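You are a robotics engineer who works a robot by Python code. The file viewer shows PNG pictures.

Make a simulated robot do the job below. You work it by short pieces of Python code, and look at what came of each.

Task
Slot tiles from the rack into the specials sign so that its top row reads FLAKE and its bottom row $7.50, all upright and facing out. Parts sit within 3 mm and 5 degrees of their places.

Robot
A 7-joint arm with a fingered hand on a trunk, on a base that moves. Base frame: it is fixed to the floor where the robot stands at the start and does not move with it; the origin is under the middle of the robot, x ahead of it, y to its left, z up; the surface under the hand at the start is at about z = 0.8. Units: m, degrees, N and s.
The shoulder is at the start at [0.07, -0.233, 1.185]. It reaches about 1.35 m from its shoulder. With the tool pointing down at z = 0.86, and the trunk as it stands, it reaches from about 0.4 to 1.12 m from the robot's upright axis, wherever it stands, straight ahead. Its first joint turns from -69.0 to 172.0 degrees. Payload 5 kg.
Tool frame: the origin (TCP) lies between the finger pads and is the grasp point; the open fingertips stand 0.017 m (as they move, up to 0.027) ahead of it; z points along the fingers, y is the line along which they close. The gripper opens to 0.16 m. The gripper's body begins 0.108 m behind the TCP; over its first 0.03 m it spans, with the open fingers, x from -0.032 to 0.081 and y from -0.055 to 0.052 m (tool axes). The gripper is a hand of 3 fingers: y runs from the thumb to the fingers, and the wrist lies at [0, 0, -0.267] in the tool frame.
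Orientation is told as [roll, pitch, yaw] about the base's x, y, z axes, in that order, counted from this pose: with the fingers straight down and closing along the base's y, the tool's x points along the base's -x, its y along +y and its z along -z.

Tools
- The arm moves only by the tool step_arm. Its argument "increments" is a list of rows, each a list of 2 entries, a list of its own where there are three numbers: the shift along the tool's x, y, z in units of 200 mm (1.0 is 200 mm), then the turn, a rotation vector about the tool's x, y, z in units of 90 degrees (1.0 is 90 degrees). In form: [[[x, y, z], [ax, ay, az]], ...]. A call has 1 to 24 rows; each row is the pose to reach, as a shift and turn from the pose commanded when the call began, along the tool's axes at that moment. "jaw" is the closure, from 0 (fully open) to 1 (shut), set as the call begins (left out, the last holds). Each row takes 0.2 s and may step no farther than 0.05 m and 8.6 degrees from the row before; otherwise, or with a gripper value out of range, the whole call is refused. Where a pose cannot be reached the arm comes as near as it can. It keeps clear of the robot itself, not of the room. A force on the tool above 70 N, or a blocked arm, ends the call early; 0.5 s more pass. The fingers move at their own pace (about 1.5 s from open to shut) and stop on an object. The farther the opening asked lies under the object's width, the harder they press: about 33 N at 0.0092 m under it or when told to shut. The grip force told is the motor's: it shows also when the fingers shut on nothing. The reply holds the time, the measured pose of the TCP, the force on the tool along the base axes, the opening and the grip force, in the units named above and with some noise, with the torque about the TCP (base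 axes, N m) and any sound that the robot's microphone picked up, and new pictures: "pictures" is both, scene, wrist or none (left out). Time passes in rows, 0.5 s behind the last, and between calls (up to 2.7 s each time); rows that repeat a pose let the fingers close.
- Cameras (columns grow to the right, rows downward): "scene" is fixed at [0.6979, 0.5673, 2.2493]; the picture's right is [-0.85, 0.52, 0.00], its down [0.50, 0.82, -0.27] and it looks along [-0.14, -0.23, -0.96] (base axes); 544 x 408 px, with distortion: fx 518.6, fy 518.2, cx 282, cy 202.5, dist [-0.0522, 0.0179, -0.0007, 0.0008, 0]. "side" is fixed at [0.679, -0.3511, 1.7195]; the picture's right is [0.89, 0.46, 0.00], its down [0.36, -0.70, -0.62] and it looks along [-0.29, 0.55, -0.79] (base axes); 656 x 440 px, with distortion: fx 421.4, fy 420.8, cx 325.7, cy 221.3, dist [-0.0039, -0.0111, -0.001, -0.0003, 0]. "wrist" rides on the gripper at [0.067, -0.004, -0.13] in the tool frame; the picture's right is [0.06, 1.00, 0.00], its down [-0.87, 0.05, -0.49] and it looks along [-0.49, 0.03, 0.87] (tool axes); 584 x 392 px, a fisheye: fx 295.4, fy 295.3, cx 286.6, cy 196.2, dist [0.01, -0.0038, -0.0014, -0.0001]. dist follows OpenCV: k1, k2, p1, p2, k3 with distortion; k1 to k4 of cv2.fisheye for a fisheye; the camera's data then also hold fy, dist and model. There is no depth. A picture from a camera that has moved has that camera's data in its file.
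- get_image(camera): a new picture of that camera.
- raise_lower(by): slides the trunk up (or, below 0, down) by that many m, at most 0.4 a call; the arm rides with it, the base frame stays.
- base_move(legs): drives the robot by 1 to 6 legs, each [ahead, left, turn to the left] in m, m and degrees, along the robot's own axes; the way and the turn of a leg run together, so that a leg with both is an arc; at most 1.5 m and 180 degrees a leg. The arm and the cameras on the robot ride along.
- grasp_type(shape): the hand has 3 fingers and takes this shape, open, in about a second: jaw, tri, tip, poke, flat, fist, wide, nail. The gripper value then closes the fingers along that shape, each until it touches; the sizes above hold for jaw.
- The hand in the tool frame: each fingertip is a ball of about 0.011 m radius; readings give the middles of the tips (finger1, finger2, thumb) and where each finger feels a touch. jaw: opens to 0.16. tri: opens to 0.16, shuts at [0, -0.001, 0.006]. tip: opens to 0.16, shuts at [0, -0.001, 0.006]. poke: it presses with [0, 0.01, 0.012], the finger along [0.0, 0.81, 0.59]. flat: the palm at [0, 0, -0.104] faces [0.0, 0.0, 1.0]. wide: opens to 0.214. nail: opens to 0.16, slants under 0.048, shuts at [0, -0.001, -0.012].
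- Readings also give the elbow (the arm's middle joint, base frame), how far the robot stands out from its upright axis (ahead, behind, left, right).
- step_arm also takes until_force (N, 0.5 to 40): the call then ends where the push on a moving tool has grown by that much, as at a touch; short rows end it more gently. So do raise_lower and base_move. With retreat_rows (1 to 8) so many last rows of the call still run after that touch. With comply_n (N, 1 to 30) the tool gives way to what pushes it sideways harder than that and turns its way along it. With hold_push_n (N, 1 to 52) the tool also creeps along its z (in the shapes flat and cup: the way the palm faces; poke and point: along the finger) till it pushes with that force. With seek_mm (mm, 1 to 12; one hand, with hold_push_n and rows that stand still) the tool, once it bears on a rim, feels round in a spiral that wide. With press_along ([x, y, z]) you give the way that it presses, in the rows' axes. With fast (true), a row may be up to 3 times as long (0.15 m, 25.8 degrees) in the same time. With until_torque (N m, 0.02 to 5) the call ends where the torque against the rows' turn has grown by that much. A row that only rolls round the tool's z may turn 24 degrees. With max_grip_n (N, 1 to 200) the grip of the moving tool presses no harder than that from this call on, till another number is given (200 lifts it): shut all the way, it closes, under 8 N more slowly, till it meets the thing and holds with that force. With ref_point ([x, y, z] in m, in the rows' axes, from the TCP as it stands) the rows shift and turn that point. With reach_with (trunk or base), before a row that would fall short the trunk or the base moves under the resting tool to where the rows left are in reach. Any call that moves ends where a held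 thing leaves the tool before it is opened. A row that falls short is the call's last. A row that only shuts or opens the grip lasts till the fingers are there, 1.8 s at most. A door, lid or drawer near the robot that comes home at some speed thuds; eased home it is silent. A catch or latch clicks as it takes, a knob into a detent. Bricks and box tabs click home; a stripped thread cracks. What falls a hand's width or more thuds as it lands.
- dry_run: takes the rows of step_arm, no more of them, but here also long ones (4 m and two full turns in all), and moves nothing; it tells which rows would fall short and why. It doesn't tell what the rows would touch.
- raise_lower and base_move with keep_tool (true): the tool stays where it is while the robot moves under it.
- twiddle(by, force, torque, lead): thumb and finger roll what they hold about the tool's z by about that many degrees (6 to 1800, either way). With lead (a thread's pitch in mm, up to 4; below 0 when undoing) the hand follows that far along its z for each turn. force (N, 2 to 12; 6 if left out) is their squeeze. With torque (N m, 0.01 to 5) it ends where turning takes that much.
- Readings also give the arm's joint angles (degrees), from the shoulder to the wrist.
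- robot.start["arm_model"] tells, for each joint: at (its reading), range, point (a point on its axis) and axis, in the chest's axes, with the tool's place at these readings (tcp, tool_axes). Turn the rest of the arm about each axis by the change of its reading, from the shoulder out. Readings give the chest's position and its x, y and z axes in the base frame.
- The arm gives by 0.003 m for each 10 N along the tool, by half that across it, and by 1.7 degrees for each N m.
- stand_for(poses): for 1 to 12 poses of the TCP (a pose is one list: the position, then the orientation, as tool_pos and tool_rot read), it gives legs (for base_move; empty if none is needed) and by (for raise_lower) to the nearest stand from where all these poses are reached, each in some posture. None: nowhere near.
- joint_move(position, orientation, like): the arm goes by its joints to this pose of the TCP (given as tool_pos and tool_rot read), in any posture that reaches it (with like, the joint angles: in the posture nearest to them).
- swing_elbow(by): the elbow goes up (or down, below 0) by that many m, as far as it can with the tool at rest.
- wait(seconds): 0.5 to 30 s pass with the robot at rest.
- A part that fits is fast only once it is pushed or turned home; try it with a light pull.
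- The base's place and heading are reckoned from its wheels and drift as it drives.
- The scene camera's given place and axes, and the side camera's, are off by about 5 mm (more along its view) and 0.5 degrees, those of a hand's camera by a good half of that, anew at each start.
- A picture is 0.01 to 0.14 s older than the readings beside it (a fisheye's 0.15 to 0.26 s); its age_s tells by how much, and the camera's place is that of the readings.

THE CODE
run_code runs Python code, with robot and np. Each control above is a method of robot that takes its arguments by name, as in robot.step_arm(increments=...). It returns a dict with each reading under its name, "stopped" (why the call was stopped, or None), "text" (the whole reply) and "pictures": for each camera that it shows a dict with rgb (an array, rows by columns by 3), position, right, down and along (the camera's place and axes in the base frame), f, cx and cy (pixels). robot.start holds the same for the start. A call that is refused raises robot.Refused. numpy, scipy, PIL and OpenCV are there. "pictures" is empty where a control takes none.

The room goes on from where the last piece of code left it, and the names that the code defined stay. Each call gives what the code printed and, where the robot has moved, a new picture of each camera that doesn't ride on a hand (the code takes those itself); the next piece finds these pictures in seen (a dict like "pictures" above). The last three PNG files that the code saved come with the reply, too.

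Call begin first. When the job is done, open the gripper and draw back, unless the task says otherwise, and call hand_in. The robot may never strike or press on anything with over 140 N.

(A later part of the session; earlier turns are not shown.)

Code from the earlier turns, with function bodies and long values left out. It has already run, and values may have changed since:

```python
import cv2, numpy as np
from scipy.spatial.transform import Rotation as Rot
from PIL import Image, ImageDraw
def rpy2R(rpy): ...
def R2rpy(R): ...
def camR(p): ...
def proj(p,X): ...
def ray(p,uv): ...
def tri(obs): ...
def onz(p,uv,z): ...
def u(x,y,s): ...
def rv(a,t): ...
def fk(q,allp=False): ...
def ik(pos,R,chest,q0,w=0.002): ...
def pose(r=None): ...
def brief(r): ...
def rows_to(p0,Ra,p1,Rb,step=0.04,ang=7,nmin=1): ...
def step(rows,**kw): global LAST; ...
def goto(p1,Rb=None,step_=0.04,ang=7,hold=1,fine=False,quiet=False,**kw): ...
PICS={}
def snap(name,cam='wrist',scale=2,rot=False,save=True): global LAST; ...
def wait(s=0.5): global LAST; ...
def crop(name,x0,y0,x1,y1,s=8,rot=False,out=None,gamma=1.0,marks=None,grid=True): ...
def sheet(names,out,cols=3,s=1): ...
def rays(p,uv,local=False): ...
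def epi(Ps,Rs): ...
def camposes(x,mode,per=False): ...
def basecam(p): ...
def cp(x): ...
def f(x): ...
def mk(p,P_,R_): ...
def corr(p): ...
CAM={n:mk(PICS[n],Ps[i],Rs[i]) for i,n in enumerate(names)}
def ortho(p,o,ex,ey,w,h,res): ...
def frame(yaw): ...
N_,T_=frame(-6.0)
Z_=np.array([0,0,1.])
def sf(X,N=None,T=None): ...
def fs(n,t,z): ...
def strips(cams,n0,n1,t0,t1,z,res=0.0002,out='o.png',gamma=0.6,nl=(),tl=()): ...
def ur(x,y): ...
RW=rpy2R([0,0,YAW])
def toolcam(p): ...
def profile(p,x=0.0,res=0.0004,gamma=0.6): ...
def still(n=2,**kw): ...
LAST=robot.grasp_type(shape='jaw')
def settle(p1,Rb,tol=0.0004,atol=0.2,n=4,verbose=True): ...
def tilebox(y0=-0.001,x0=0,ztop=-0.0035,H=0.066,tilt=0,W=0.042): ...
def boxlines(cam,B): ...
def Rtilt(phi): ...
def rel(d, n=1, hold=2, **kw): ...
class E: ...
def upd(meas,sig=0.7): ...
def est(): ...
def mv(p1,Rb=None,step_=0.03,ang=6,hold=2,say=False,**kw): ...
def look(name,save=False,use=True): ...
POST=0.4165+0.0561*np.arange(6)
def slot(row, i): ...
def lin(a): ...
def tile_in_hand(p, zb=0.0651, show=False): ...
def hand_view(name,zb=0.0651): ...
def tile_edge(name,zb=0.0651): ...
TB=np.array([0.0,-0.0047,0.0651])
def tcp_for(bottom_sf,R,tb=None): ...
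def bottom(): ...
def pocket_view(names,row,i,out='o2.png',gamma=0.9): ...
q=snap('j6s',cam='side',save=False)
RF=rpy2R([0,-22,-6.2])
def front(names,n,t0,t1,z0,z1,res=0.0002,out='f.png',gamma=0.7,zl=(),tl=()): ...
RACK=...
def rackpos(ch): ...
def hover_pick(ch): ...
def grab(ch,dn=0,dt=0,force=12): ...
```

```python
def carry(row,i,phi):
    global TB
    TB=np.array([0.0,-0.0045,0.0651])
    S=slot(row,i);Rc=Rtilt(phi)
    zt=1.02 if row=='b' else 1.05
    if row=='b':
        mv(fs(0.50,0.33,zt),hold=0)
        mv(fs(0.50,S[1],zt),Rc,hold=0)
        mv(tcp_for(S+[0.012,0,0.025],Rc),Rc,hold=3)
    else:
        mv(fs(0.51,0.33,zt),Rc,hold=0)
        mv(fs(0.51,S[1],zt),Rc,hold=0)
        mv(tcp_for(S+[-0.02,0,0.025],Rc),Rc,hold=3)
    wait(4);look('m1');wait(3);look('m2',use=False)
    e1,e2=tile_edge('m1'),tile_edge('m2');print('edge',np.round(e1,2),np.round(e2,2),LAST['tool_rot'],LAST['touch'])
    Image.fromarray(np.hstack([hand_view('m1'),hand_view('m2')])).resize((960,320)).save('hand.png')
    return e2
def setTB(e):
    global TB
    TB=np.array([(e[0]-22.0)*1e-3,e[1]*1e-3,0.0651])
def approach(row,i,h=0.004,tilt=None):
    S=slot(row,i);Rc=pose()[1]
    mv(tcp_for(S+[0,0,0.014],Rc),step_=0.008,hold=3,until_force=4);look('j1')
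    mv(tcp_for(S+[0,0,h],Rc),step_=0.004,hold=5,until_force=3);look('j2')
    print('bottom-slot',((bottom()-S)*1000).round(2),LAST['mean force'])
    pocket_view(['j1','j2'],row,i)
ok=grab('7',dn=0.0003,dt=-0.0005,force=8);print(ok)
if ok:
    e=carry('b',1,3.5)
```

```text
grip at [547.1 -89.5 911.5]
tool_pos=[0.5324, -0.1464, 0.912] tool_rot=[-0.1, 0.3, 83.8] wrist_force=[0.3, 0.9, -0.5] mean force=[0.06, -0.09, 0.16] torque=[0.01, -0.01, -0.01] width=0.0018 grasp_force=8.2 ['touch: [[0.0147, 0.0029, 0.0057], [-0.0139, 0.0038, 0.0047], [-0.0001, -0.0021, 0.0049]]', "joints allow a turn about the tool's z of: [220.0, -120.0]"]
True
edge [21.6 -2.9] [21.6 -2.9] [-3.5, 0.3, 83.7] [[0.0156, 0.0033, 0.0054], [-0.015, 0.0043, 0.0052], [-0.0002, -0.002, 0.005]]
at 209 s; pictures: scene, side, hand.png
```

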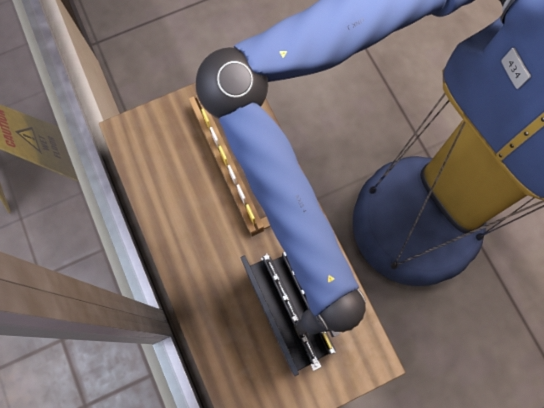

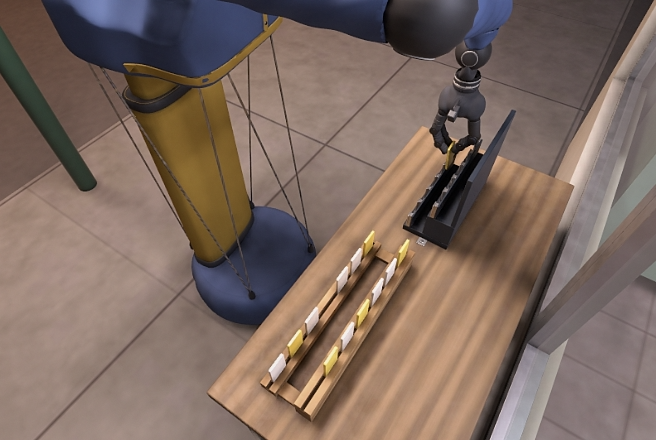

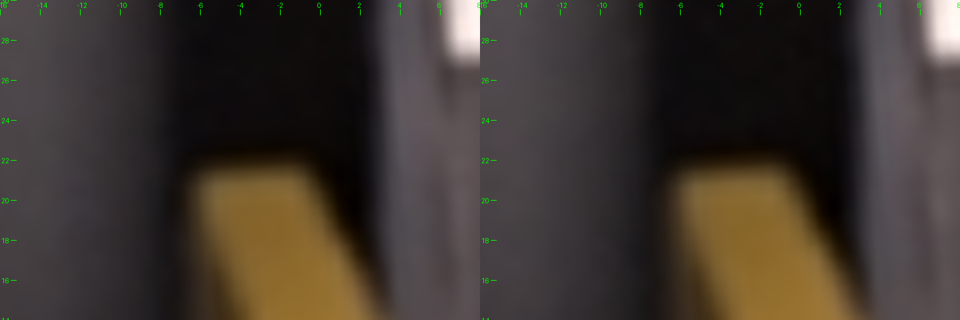

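```python
def setTB(e):
    global TB
    TB=np.array([(e[0]-22.1)*1e-3,(e[1]-0.45)*1e-3,0.0651])
setTB(e);approach('b',1)
```

```text
bottom-slot [ 0.25 -0.51  3.74] [0.06, -0.01, -0.22]
at 212 s; pictures: scene, side, o2.png
```

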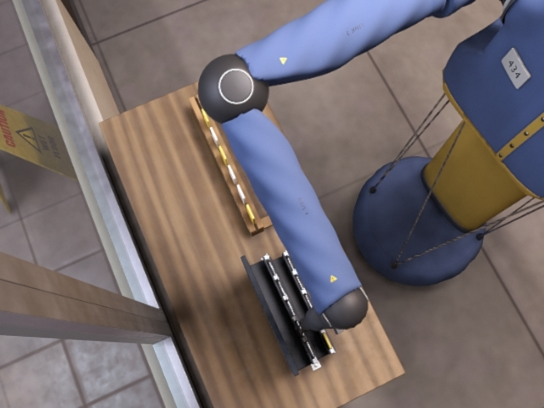

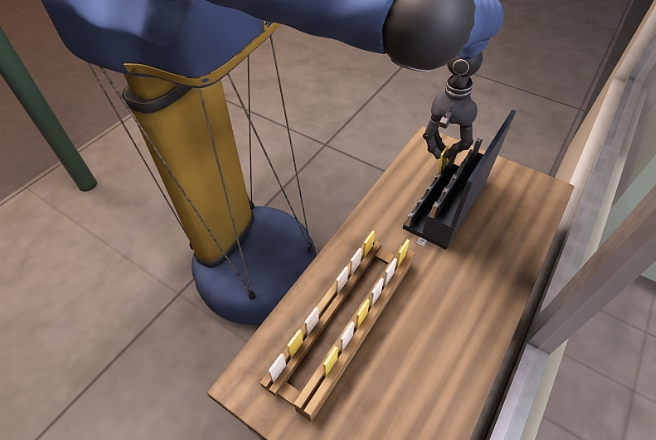

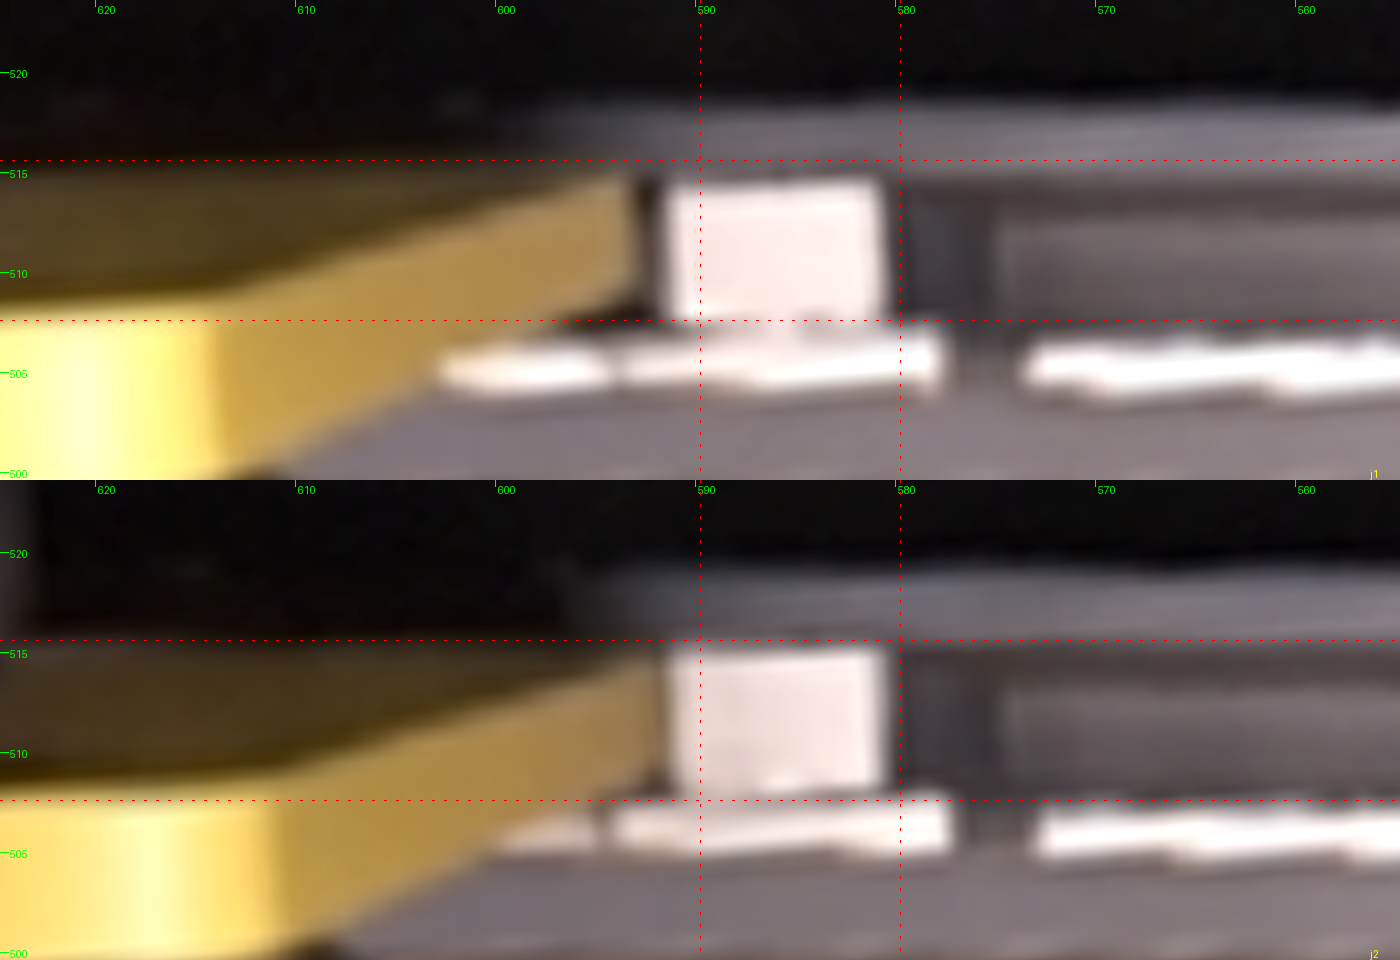

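```python
def post_offset(name,row,i):
    S=slot(row,i);tp=POST[4-i];res=0.0001
    a=ortho(CAM[name],fs(S[0]-0.010,tp-0.015,S[2]),T_,N_,301,201,res).astype(float).mean(2)  # cols: t, rows: n
    pr=a[80:120].mean(0);g=np.gradient(cv2.GaussianBlur(pr[None],(0,0),2.5)[0])
    # far edge (rise) is always clean; near edge may adjoin the tile
    j1=70+int(np.argmax(g[70:130]));j2=j1+90+int(np.argmin(g[j1+90:j1+115]))
    dt=((j1+j2)/2-150)*0.1;wd=(j2-j1)*0.1
    c=(j1+j2)//2
    pn=a[:,c-30:c+30].mean(1);gn=np.gradient(cv2.GaussianBlur(pn[None],(0,0),2.5)[0])
    k1=115+int(np.argmin(gn[115:165]))
    pf=a[:,j1-24:j1-9].mean(1);gf=np.gradient(cv2.GaussianBlur(pf[None],(0,0),2.5)[0])
    lo=max(k1-95,0);k2=lo+int(np.argmin(gf[lo:k1-62]))
    dn=((k1+k2)/2-100)*0.1
    return np.array([dn,dt,wd,(k1-k2)*0.1])
def misalign(name,row,i):
    o=post_offset(name,row,i);tp_,Rt=CAM[name]['tool']
    b=(sf(tp_+Rt@TB)-slot(row,i))*1000
    return np.array([b[0]-o[0],b[1]-o[1],b[2]]),o
for n in('j1','j2'): print(misalign(n,'b',1))
def align(row,i,n=3,tol=0.3):
    for k in range(n):
        m,o=misalign('j2',row,i);print('misalign',m.round(2),'post',o.round(2))
        if max(abs(m[0]),abs(m[1]))<tol or k==n-1: break
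        if max(abs(m[0]),abs(m[1]))>3: print('too large');break
        mv(E.p-fs(m[0],m[1],0)*0.85e-3,hold=5);CAM['j1']=CAM['j2'];look('j2')
    pocket_view(['j1','j2'],row,i);return m
align('b',1)
```

```text
(array([ 0.7728, -1.8788, 13.9603]), array([-0.85,  1.25, 10.5 ,  7.1 ]))
(array([ 0.5531, -1.6592,  3.7427]), array([-0.3 ,  1.15, 10.3 ,  7.2 ]))
misalign [ 0.55 -1.66  3.74] post [-0.3   1.15 10.3   7.2 ]
misalign [0.6  0.79 3.65] post [-0.5 -0.1 10.4  7.2]
misalign [0.57 0.76 3.58] post [-0.65 -0.7  10.4   7.3 ]
at 215 s; pictures: scene, side, o2.png
```

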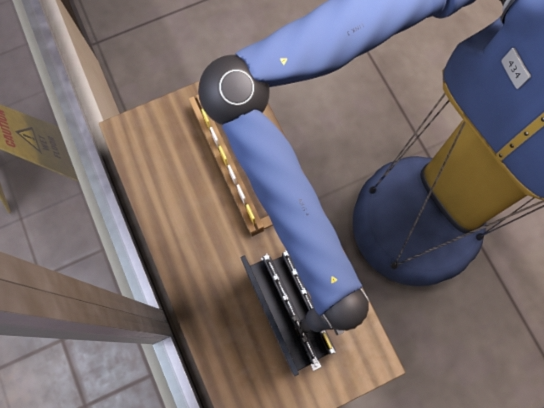

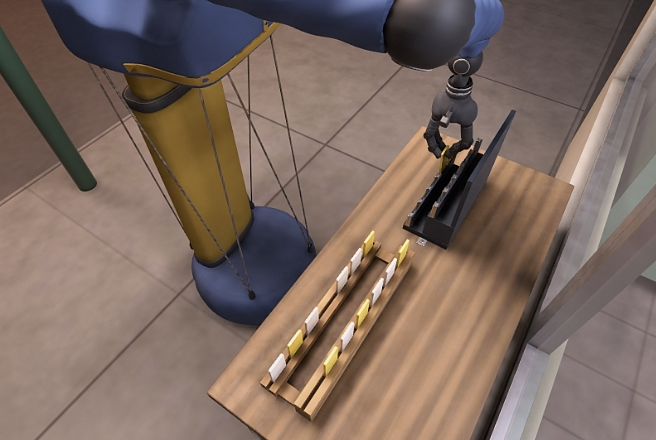

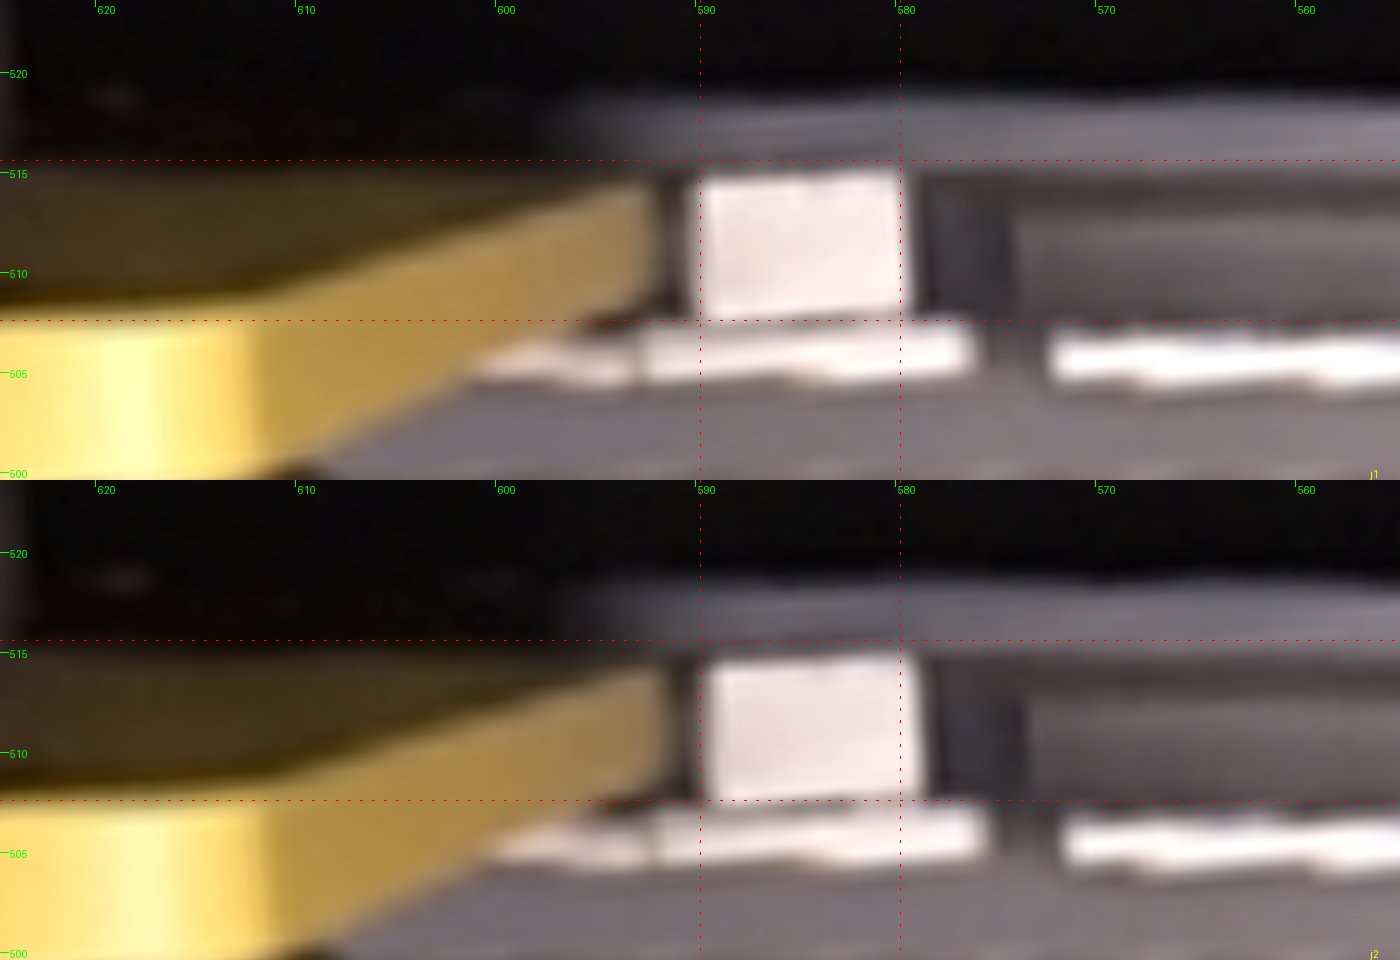

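```python
def enter(row,i,m,tries=4,depth=0.003):
    S=slot(row,i)
    for k in range(tries):
        h=bottom()[2]-S[2]
        r=mv(E.p+fs(-m[0]*0.8e-3,-m[1]*0.8e-3,-(h+depth)),step_=0.0006,hold=4,until_force=2.2)
        d=(S[2]-bottom()[2])*1000;f=r.get('mean force')
        print('try',k,'depth',round(d,1),'force',f,'stopped' if r['stopped'] else '')
        if not r['stopped'] and f[2]<1.5: return True
        look('x1',use=True);print('  at contact',misalign('x1',row,i)[0].round(2))
        mv(E.p+[0,0,S[2]+0.003-bottom()[2]],step_=0.002,hold=5);look('j2')
        m,o=misalign('j2',row,i);print('  now',m.round(2),o.round(2))
        if max(abs(m[0]),abs(m[1]))>3: return False
    return False
def deepen(row,i,depth,dn):
    S=slot(row,i);d=S[2]-bottom()[2]
    r=mv(E.p+fs(dn,0,-(depth-d)),step_=0.0008,hold=3,until_force=2.5)
    print('depth',round((S[2]-bottom()[2])*1000,1),r.get('mean force'),'stopped' if r['stopped'] else '')
m,o=misalign('j2','b',1)
ok=enter('b',1,m)
if ok: deepen('b',1,0.014,0.0007)
look('j3',save=True);pocket_view(['j2','j3'],'b',1)
```

```text
try 0 depth 3.0 force [0.04, 0.51, 0.29] 
est [505.8 610.1 918.3] tool_pos=[0.5668, 0.5539, 0.9183] tool_rot=[-3.5, 0.2, 83.6] wrist_force=[0.9, 0.8, 0.3] torque=[0.04, 0.01, -0.02] width=0.0016 grasp_force=8.4 stopped=stopped in row 12: the force on the tool changed by as much as was asked; the commanded pose now lies on the row's line, as far along as the tool got ['touch: [[0.015, 0.0037, 0.0066], [-0.0148, 0.0039, 0.0049], [-0.0001, -0.0023, 0.0052]]', "joints allow a turn about the tool's z of: [170.0, -190.0]", "stopped in row 12: the force on the tool changed by as much as was asked; the commanded pose now lies on the row's line, as far along as the tool got"]
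depth 10.5 None stopped
at 221 s; pictures: scene, side, j3.png, o2.png
```

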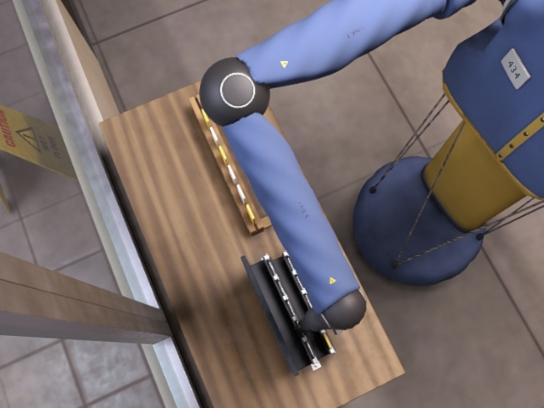

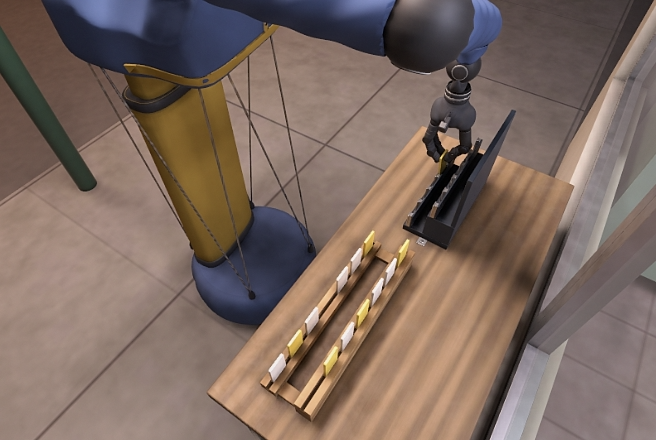

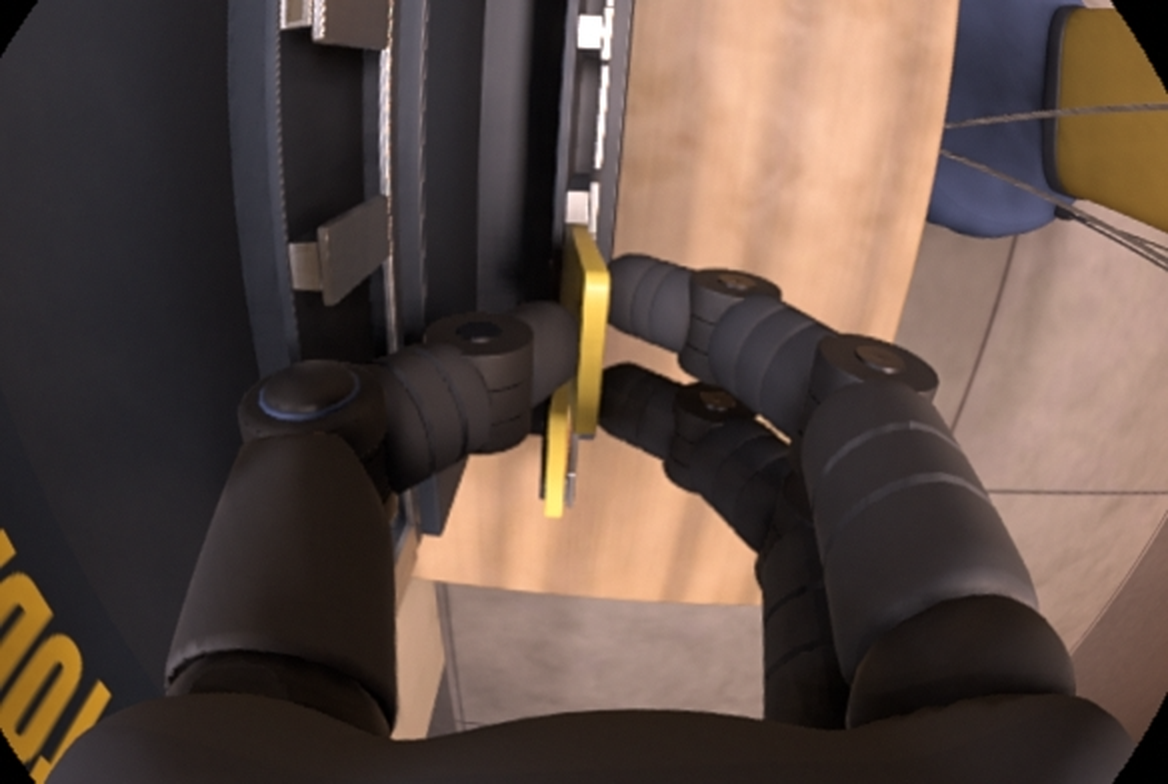

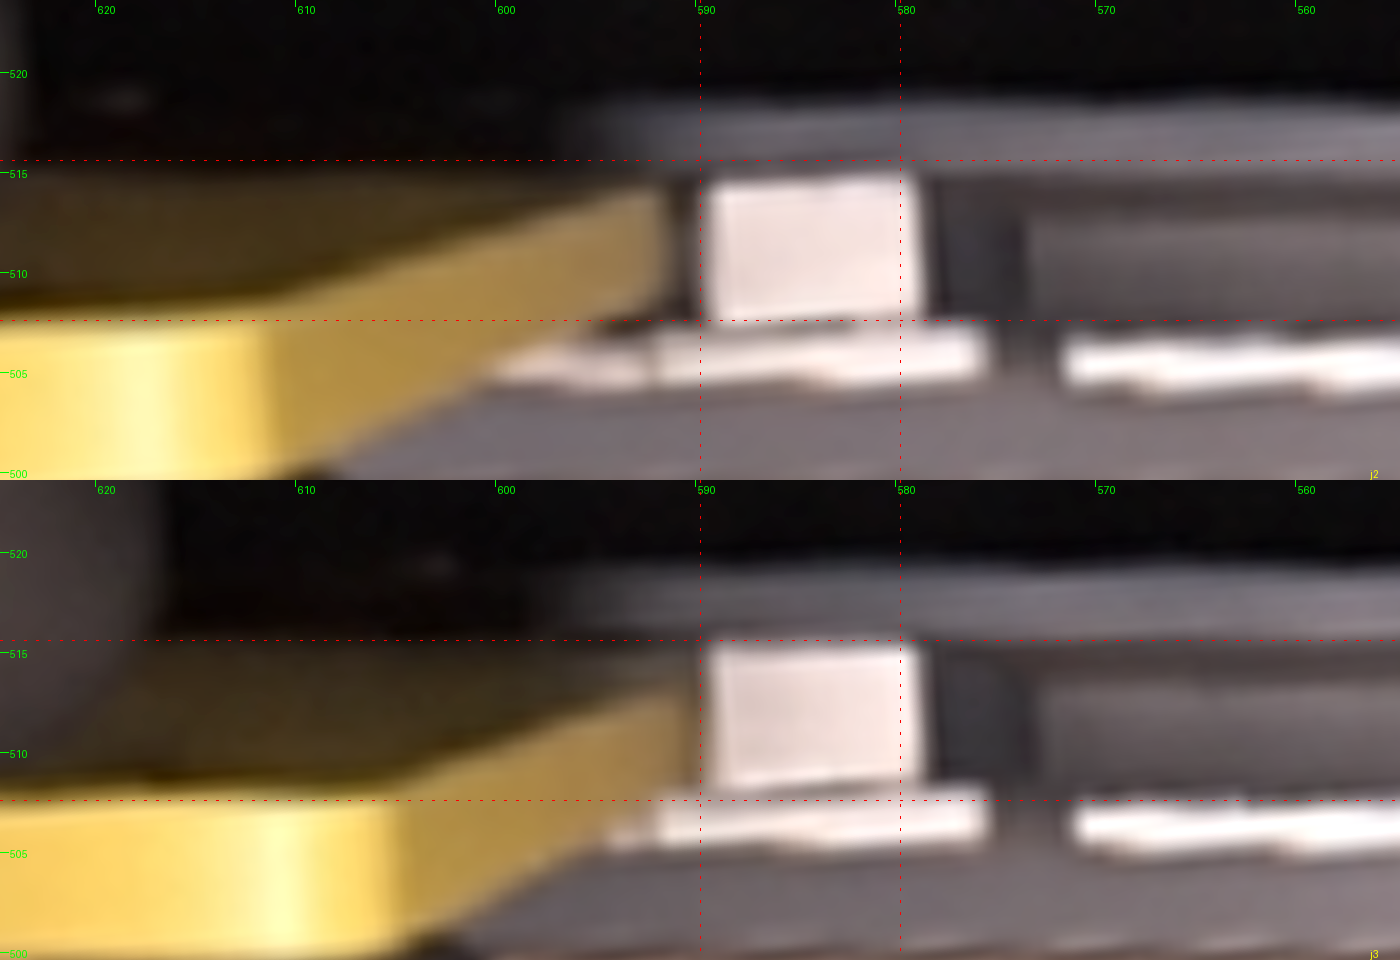

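```python
def gpt():
    t=np.array(LAST['touch']);return np.array([0,((t[0,1]+t[1,1])/2+t[2,1])/2,0.0052])
GS=[]
for k in range(4): still(1);GS.append(gpt())
G=np.mean(GS,0);print(G)
def gpos(): return sf(E.p+pose()[1]@G)
def stage(row,i,phi,theta,d,dn=0,uf=3.5,step_=0.001,ang=0.8):
    S=slot(row,i);th=np.radians(theta);Lg=0.060
    g=np.array([S[0]+dn+0.0007-Lg*np.sin(th),gpos()[1],S[2]-d+Lg*np.cos(th)])
    Rb=Rtilt(phi)
    r=mv(fs(*g)-Rb@G,Rb,step_=step_,ang=ang,hold=4,until_force=uf)
    print('stage',phi,theta,d,'g',((gpos()-S)*1000).round(1),r['tool_rot'],'F',None if 'mean force' not in r else sf(r['mean force']).round(1),r['torque'],r.get('touch'),r['width'])
    return r
print((gpos()-slot('b',1))*1000)
r=stage('b',1,12,3,0.008)
if not r['stopped']: r=stage('b',1,16,2,0.022)
look('j4',save=True);
```

```text
[0.     0.0009 0.0052]
[-6.5741 -2.0117 49.1624]
stage 12 3 0.008 g [-2.6 -1.3 52. ] [-11.6, 0.0, 83.9] F [-0.8 -0.1 -0.7] [0.03, 0.03, -0.01] [[0.0152, 0.0033, 0.0064], [-0.0146, 0.0031, 0.0076], [0.0002, -0.0023, 0.0037]] 0.0019
stage 16 2 0.022 g [-1.9 -1.3 38.7] [-16.1, 0.0, 83.7] F [-1.5  0.2 -0.2] [0.04, 0.09, -0.02] [[0.015, 0.004, 0.0092], [-0.014, 0.0034, 0.0082], [-0.0008, -0.0032, 0.0027]] 0.0017
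at 229 s; pictures: scene, side, j4.png
```

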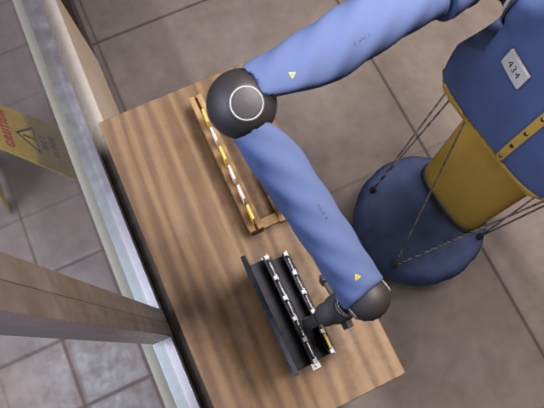

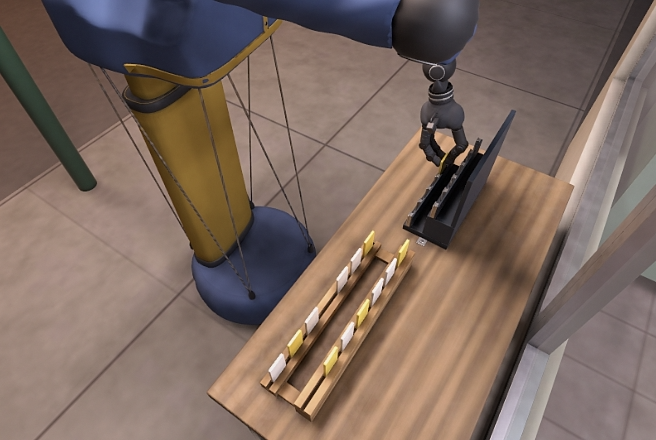

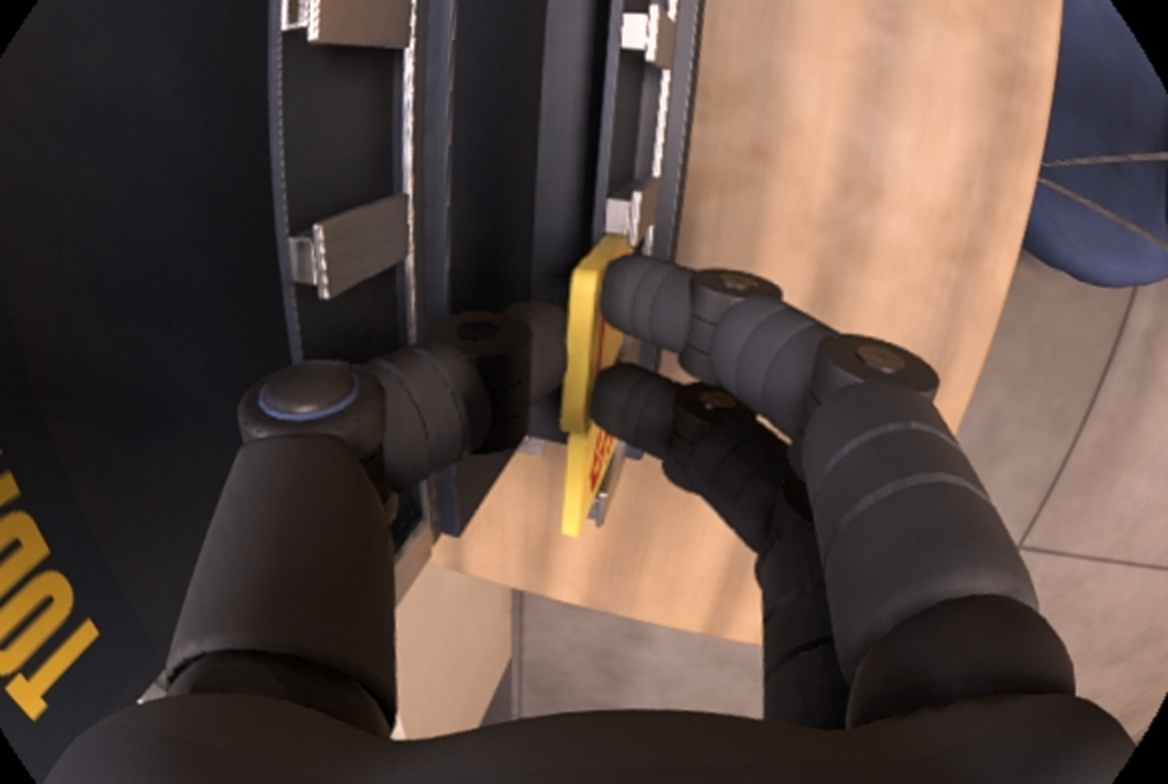

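```python
r=stage('b',1,16,1.2,0.032)
def release(up=0.03,dn=0.0,jaw=0.91):
    r=still(5,jaw=jaw);brief(r)
    r=mv(E.p+fs(dn,0,0.012),step_=0.003,hold=1,until_force=4)
    if r['stopped']: return False
    r=mv(E.p+fs(-0.005,0,up),step_=0.01,hold=3,until_force=4)
    look('rel',save=True)
    return not r['stopped']
ok=release()
if ok:
    mv(fs(0.49,est()[1]/1000,1.02),RW,hold=0)
    mv(fs(0.50,0.30,1.02),RW,hold=0)
    hover_pick('.')
```

```text
stage 16 1.2 0.032 g [-0.6 -1.2 28. ] [-16.1, 0.1, 83.8] F [-1.7  0.9  0.8] [0.01, 0.1, -0.02] [[0.0153, 0.0052, 0.0085], [-0.0152, 0.0053, 0.0085], [-0.0002, -0.0026, 0.0033]] 0.0025
tool_pos=[0.5716, 0.5542, 0.8971] tool_rot=[-16.2, 0.1, 83.8] wrist_force=[-0.3, 0.7, -0.1] mean force=[-0.41, 0.32, 0.26] torque=[-0.02, 0.01, 0.0] width=0.015 grasp_force=0.1 ["joints allow a turn about the tool's z of: [160.0, -200.0]"]
hover [548.9  97.  936.7] [-0.2, 0.1, 83.9] [96.4, 55.8, -123.0, 111.3, -62.9, -6.8, -30.3]
at 246 s; pictures: scene, side, rel.png, rack.png
```

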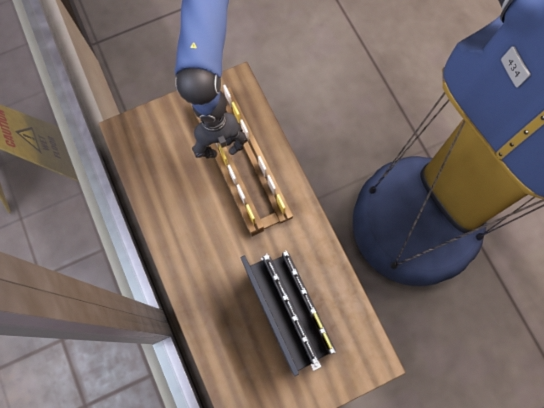

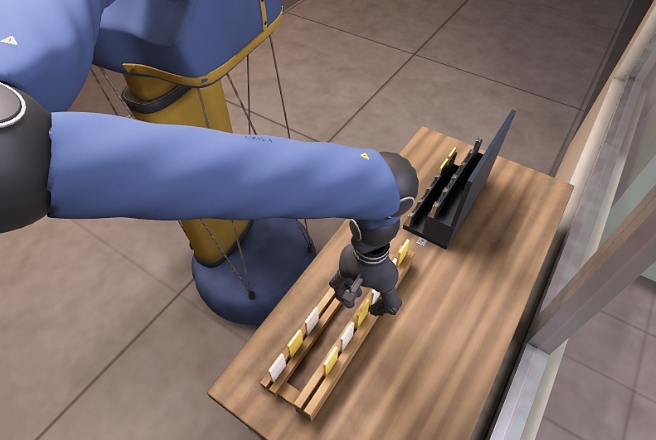

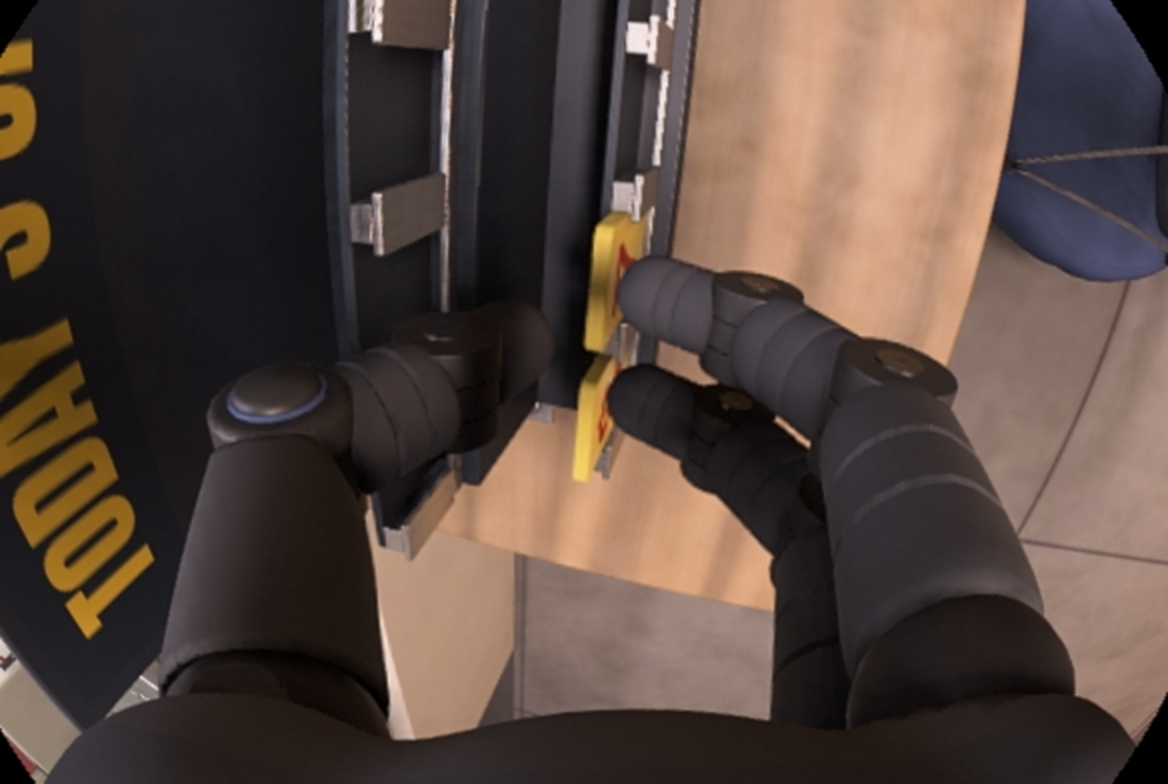

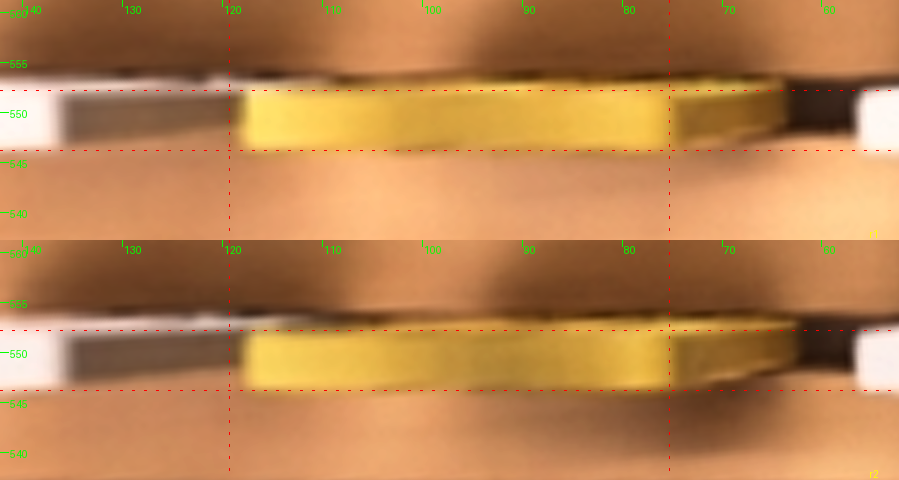

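```python
ok=grab('.',dn=0.0,dt=-0.0006,force=8);print(ok)
if ok:
    e=carry('b',2,10)
    if 20<e[0]<24 and -7<e[1]<0:
        setTB(e);approach('b',2);m=align('b',2,tol=0.45)
```

```text
grip at [548.5  96.9 911. ]
tool_pos=[0.5569, 0.0399, 0.9098] tool_rot=[-0.1, 0.2, 83.9] wrist_force=[-0.8, -0.1, 1.1] mean force=[0.09, -0.16, 0.34] torque=[0.02, 0.03, -0.03] width=0.0018 grasp_force=8.0 ['touch: [[0.015, 0.0032, 0.0072], [-0.0152, 0.0035, 0.0055], [-0.0003, -0.0031, 0.0048]]', "joints allow a turn about the tool's z of: [200.0, -140.0]"]
True
edge [20.1 -3.6] [20.  -3.5] [-10.3, 0.0, 83.7] [[0.0149, 0.0019, 0.0072], [-0.0157, 0.0037, 0.0046], [0.001, -0.003, 0.0047]]
at 267 s; pictures: scene, side, hand.png
```

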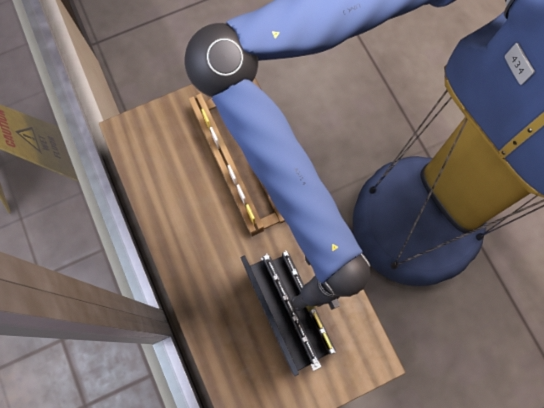

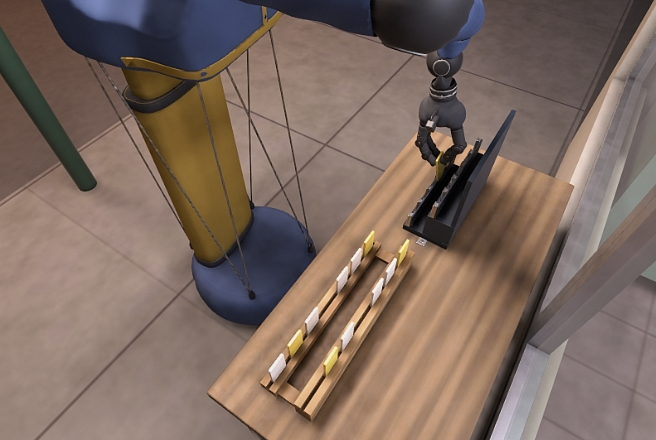

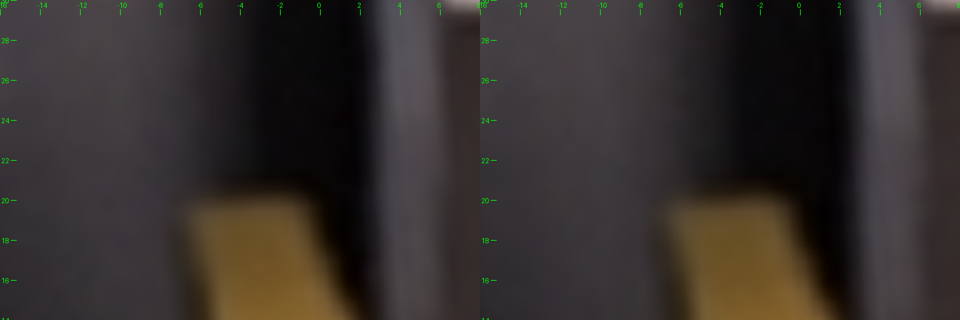

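```python
Image.fromarray(np.hstack([crop(PICS[n],268,95,312,228,7) for n in ('i5','m2','r2')])).save('c1.png')
def topx(rowpx,col=292,z=-0.0045):
    tc=toolcam(PICS['m2']);return onz(tc,(col,rowpx),z)*1000
for v in (136,137,138,217,218,219,220): print(v,topx(v))
```

```text
136 [23.3684 -1.7111 -4.5   ]
137 [22.8941 -1.6749 -4.5   ]
138 [22.4188 -1.6385 -4.5   ]
217 [-19.9215   1.6646  -4.5   ]
218 [-20.5408   1.7137  -4.5   ]
219 [-21.1628   1.7631  -4.5   ]
220 [-21.7876   1.8127  -4.5   ]
at 267 s; pictures: c1.png
```

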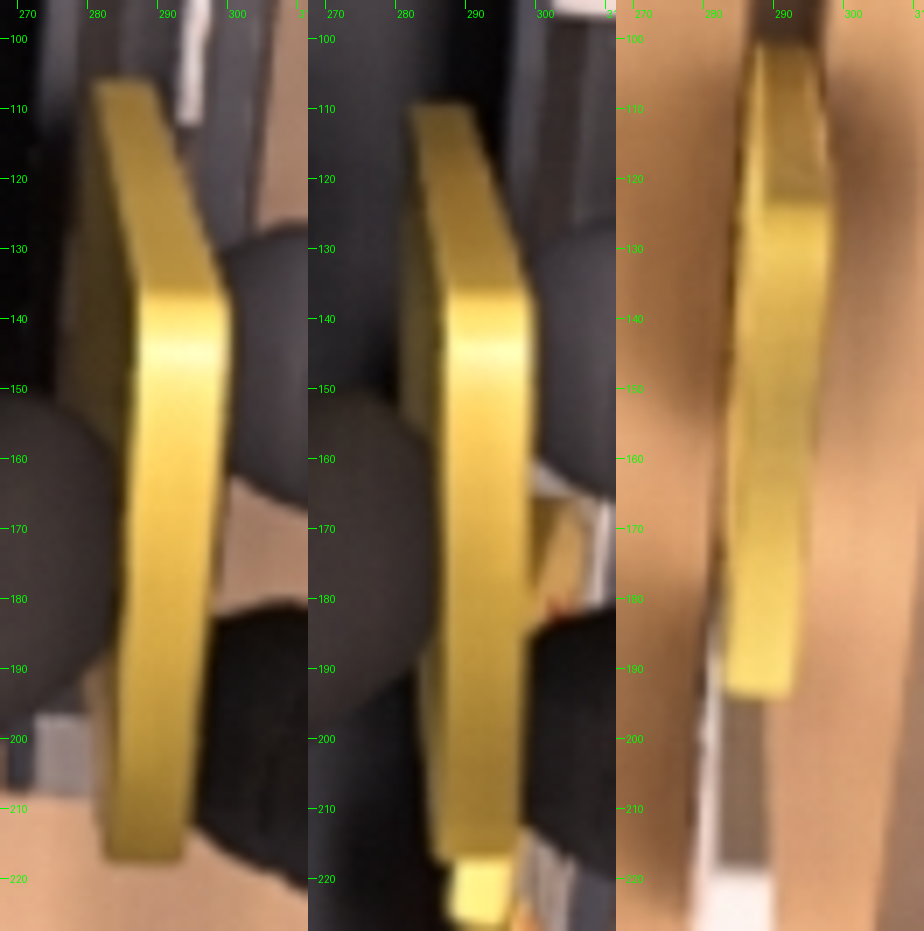

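```python
tc=toolcam(PICS['m2'])
def yaw_from(un,vn,uf,vf):
    a=onz(tc,(un,vn),-0.0045);b=onz(tc,(uf,vf),-0.0045);return a*1000,b*1000,np.degrees(np.arctan2(a[1]-b[1],a[0]-b[0]))
print(yaw_from(293.95,142,288.1,214));print(yaw_from(293.45,142,292.7,214))
def top_view(name,zt=-0.0045):
    res=0.0001
    a=ortho(tc if False else toolcam(PICS[name]),[0.030,-0.010,zt],[-1,0,0],[0,1,0],600,200,res)
    return a
def top_fit(name,zt=-0.0045,show=True):
    a=top_view(name,zt);g=a.astype(float)[...,:2].mean(2)
    xs=30-np.arange(600)*0.1;ys=-10+np.arange(200)*0.1
    pts=[]
    for c in list(range(100,200,20))+list(range(400,490,20)):
        pr=g[:,c:c+20].mean(1);gr=np.gradient(cv2.GaussianBlur(pr[None],(0,0),2)[0])
        k=100+int(np.argmin(gr[100:170]));pts.append((xs[c+10],ys[k]))   # finger-side edge
    pts=np.array(pts);co=np.polyfit(pts[:,0],pts[:,1],1)
    yc=int((co[1]-3+10)*10)
    n_=g[int(yc+co[0]*200)-12:int(yc+co[0]*200)+12].mean(0);gn=np.gradient(cv2.GaussianBlur(n_[None],(0,0),2)[0]);xn=xs[40+int(np.argmax(gn[40:110]))]
    im=Image.fromarray(a).resize((1200,400),Image.BICUBIC);d=ImageDraw.Draw(im)
    for x,y in pts: d.ellipse([(30-x)*20-2,(y+10)*20-2,(30-x)*20+2,(y+10)*20+2],outline=(255,0,0))
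    for x in range(-28,30,4): d.text(((30-x)*20-4,2),str(x),fill=(0,255,0))
    for y in range(-8,10,2): d.text((2,(y+10)*20-5),str(y),fill=(0,255,0))
    d.line([(30-xn)*20,0,(30-xn)*20,400],fill=(0,255,255))
    return dict(yaw=np.degrees(np.arctan(co[0])),y=co[1]-3,xn=xn,rms=np.std(pts[:,1]-np.polyval(co,pts[:,0]))),im
ims=[]
for n in('i5','m2'):
    f_,im=top_fit(n);print(n,f_);ims.append(np.array(im))
Image.fromarray(np.vstack(ims)).save('c1.png');print(LAST['fingertips'])
```

```text
(array([20.5691, -0.6101, -4.5   ]), array([-18.2123,  -0.479 ,  -4.5   ]), np.float64(-0.19360105189617535))
(array([20.5531, -0.8363, -4.5   ]), array([-18.0567,   1.8772,  -4.5   ]), np.float64(-4.020094142179475))
i5 {'yaw': np.float64(-1.612708364663377), 'y': np.float64(-0.17999999999999838), 'xn': np.float64(23.0), 'rms': np.float64(0.49689680796744945)}
m2 {'yaw': np.float64(-4.7058407832827625), 'y': np.float64(0.5200000000000027), 'xn': np.float64(23.0), 'rms': np.float64(0.6668946677355261)}
[[0.0157, 0.0098, 0.0073], [-0.0147, 0.0116, 0.0056], [0.0002, -0.0123, 0.0051]]
at 267 s; pictures: c1.png
```

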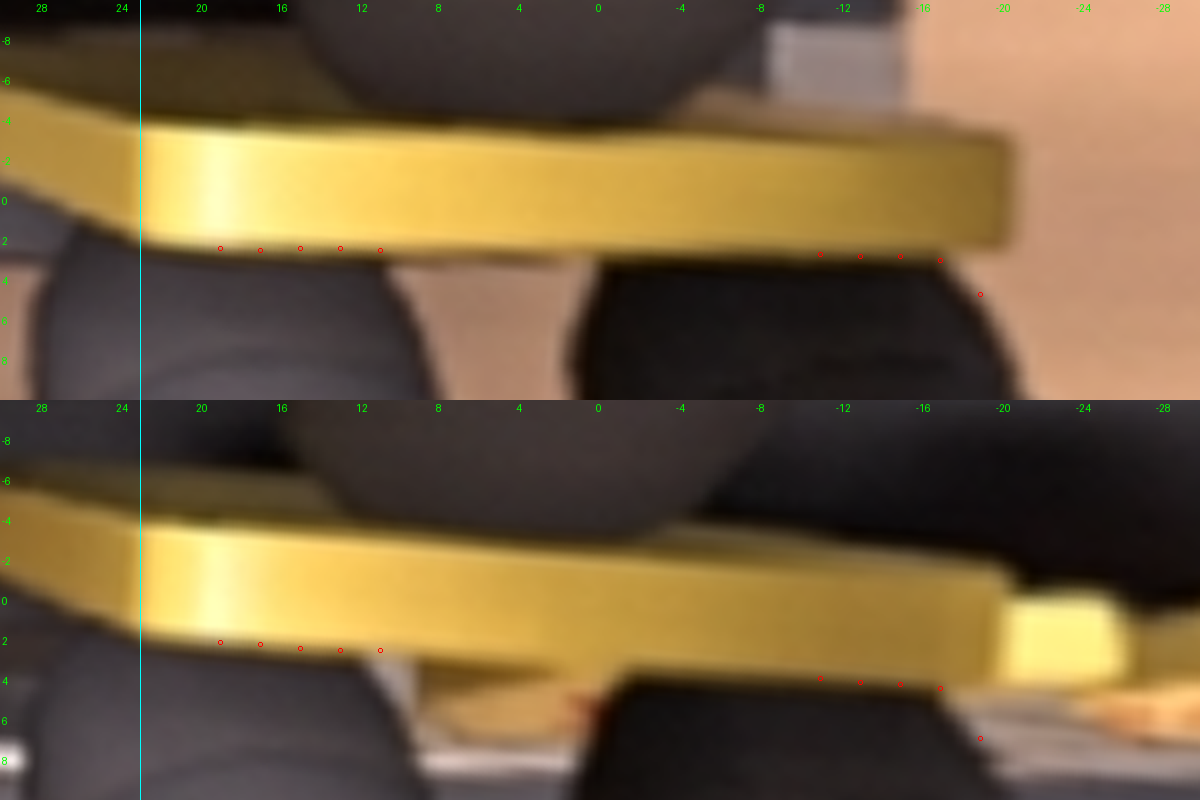

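```python
def top_fit(name,zt=-0.0045):
    a=top_view(name,zt);g=a.astype(float)[...,:2].mean(2)
    xs=30-np.arange(600)*0.1;ys=-10+np.arange(200)*0.1
    pts=[]
    for c in list(range(100,170,15))+list(range(350,440,15)):
        pr=g[:,c:c+15].mean(1);gr=np.gradient(cv2.GaussianBlur(pr[None],(0,0),2)[0])
        k=95+int(np.argmin(gr[95:170]));pts.append((xs[c+7],ys[k]))
    pts=np.array(pts);co=np.polyfit(pts[:,0],pts[:,1],1)
    yc=int((co[1]-3+10+co[0]*22)*10)
    n_=g[yc-12:yc+12].mean(0);gn=np.gradient(cv2.GaussianBlur(n_[None],(0,0),2)[0]);xn=xs[45+int(np.argmax(gn[45:100]))]
    im=Image.fromarray(a).resize((1200,400),Image.BICUBIC);d=ImageDraw.Draw(im)
    for x,y in pts: d.ellipse([(30-x)*20-2,(y+10)*20-2,(30-x)*20+2,(y+10)*20+2],outline=(255,0,0))
    for x in range(-28,30,4): d.text(((30-x)*20-4,2),str(x),fill=(0,255,0))
    for y in range(-8,10,2): d.text((2,(y+10)*20-5),str(y),fill=(0,255,0))
    d.line([(30-xn)*20,0,(30-xn)*20,400],fill=(0,255,255))
    return dict(yaw=float(np.degrees(np.arctan(co[0]))),y=float(co[1]-3),xn=float(xn),rms=float(np.std(pts[:,1]-np.polyval(co,pts[:,0])))),im
def fit_tile(name,zt=-0.0045,e=None,f_=None):
    global TF,TB,G
    f0,im=top_fit(name,zt);f_=f_ or f0;zb=zt+0.0696
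    e=e or tile_edge(name,zb)
    ps=np.radians(f_['yaw'])
    top=np.array([f_['xn']-0.5,f_['y']+np.tan(ps)*22.5,zt*1000]);bot=np.array([e[0],e[1]-0.45,zb*1000])
    ez=(bot-top)/np.linalg.norm(bot-top);ex=np.array([np.cos(ps),np.sin(ps),0]);ex[2]=-(ex@ez)/ez[2];ex/=np.linalg.norm(ex)
    TF=np.array([ex,np.cross(ez,ex),ez]).T
    TB=(bot-ex*22.0)*1e-3;G=TB-ez*(TB[2]-0.0055)/ez[2]
    print('top',{k:round(v,2) for k,v in f_.items()},'edge',np.round(e,2),'rotvec',Rot.from_matrix(TF).as_rotvec(degrees=True).round(1),'TB',(TB*1000).round(1),'G',(G*1000).round(1))
    S_=Image.new('RGB',(1800,400));S_.paste(im,(0,0));S_.paste(hand_view(name,zb).resize((600,400)),(1200,0));S_.save('hand.png')
    return f_['rms']<0.25 and 19<e[0]<25 and -8<e[1]<1 and abs(f_['yaw'])<6
def Rhand(theta,extra=0):
    # hand orientation with the tile leaning theta; extra: further lean of the hand alone
    return Rtilt(theta+extra)@TF.T
def lean(): 
    z=sf(pose()[1][:,2]);return np.degrees(np.arctan2(z[0],-z[2]))
print(top_fit('i5')[0])
print(fit_tile('m2'))
Rc=Rhand(13.5);S=slot('b',2)
mv(tcp_for(S+[0.012,0,0.025],Rc),Rc,hold=4);look('m3');print(LAST['tool_rot'],lean())
if fit_tile('m3'):
    approach('b',2);m=align('b',2,tol=0.45)
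```

```text
{'yaw': -0.5826158194419528, 'y': -0.413437355693278, 'xn': 23.0, 'rms': 0.05398676154095011}
top {'yaw': -3.44, 'y': 0.25, 'xn': 23.0, 'rms': 0.05} edge [20.  -3.5] rotvec [ 2.4 -2.  -3.4] TB [-1.9 -2.6 64.4] G [ 0.2 -0.2  5.5]
True
[-11.0, 1.1, 80.3] 10.911168837241162
top {'yaw': -3.32, 'y': 0.28, 'xn': 23.3, 'rms': 0.06} edge [20.  -3.6] rotvec [ 2.5 -2.2 -3.3] TB [-1.9 -2.8 64.3] G [ 0.4 -0.2  5.5]
bottom-slot [0.37 0.37 4.4 ] [0.2, 0.13, -0.12]
misalign [1.57 1.32 4.4 ] post [-1.2  -0.95 10.3   7.  ]
misalign [ 0.02 -0.55  4.36] post [-0.8 -0.1 10.2  7.2]
misalign [-0.03 -0.53  4.33] post [-0.65  0.3  10.2   7.1 ]
at 273 s; pictures: scene, side, hand.png, o2.png
```

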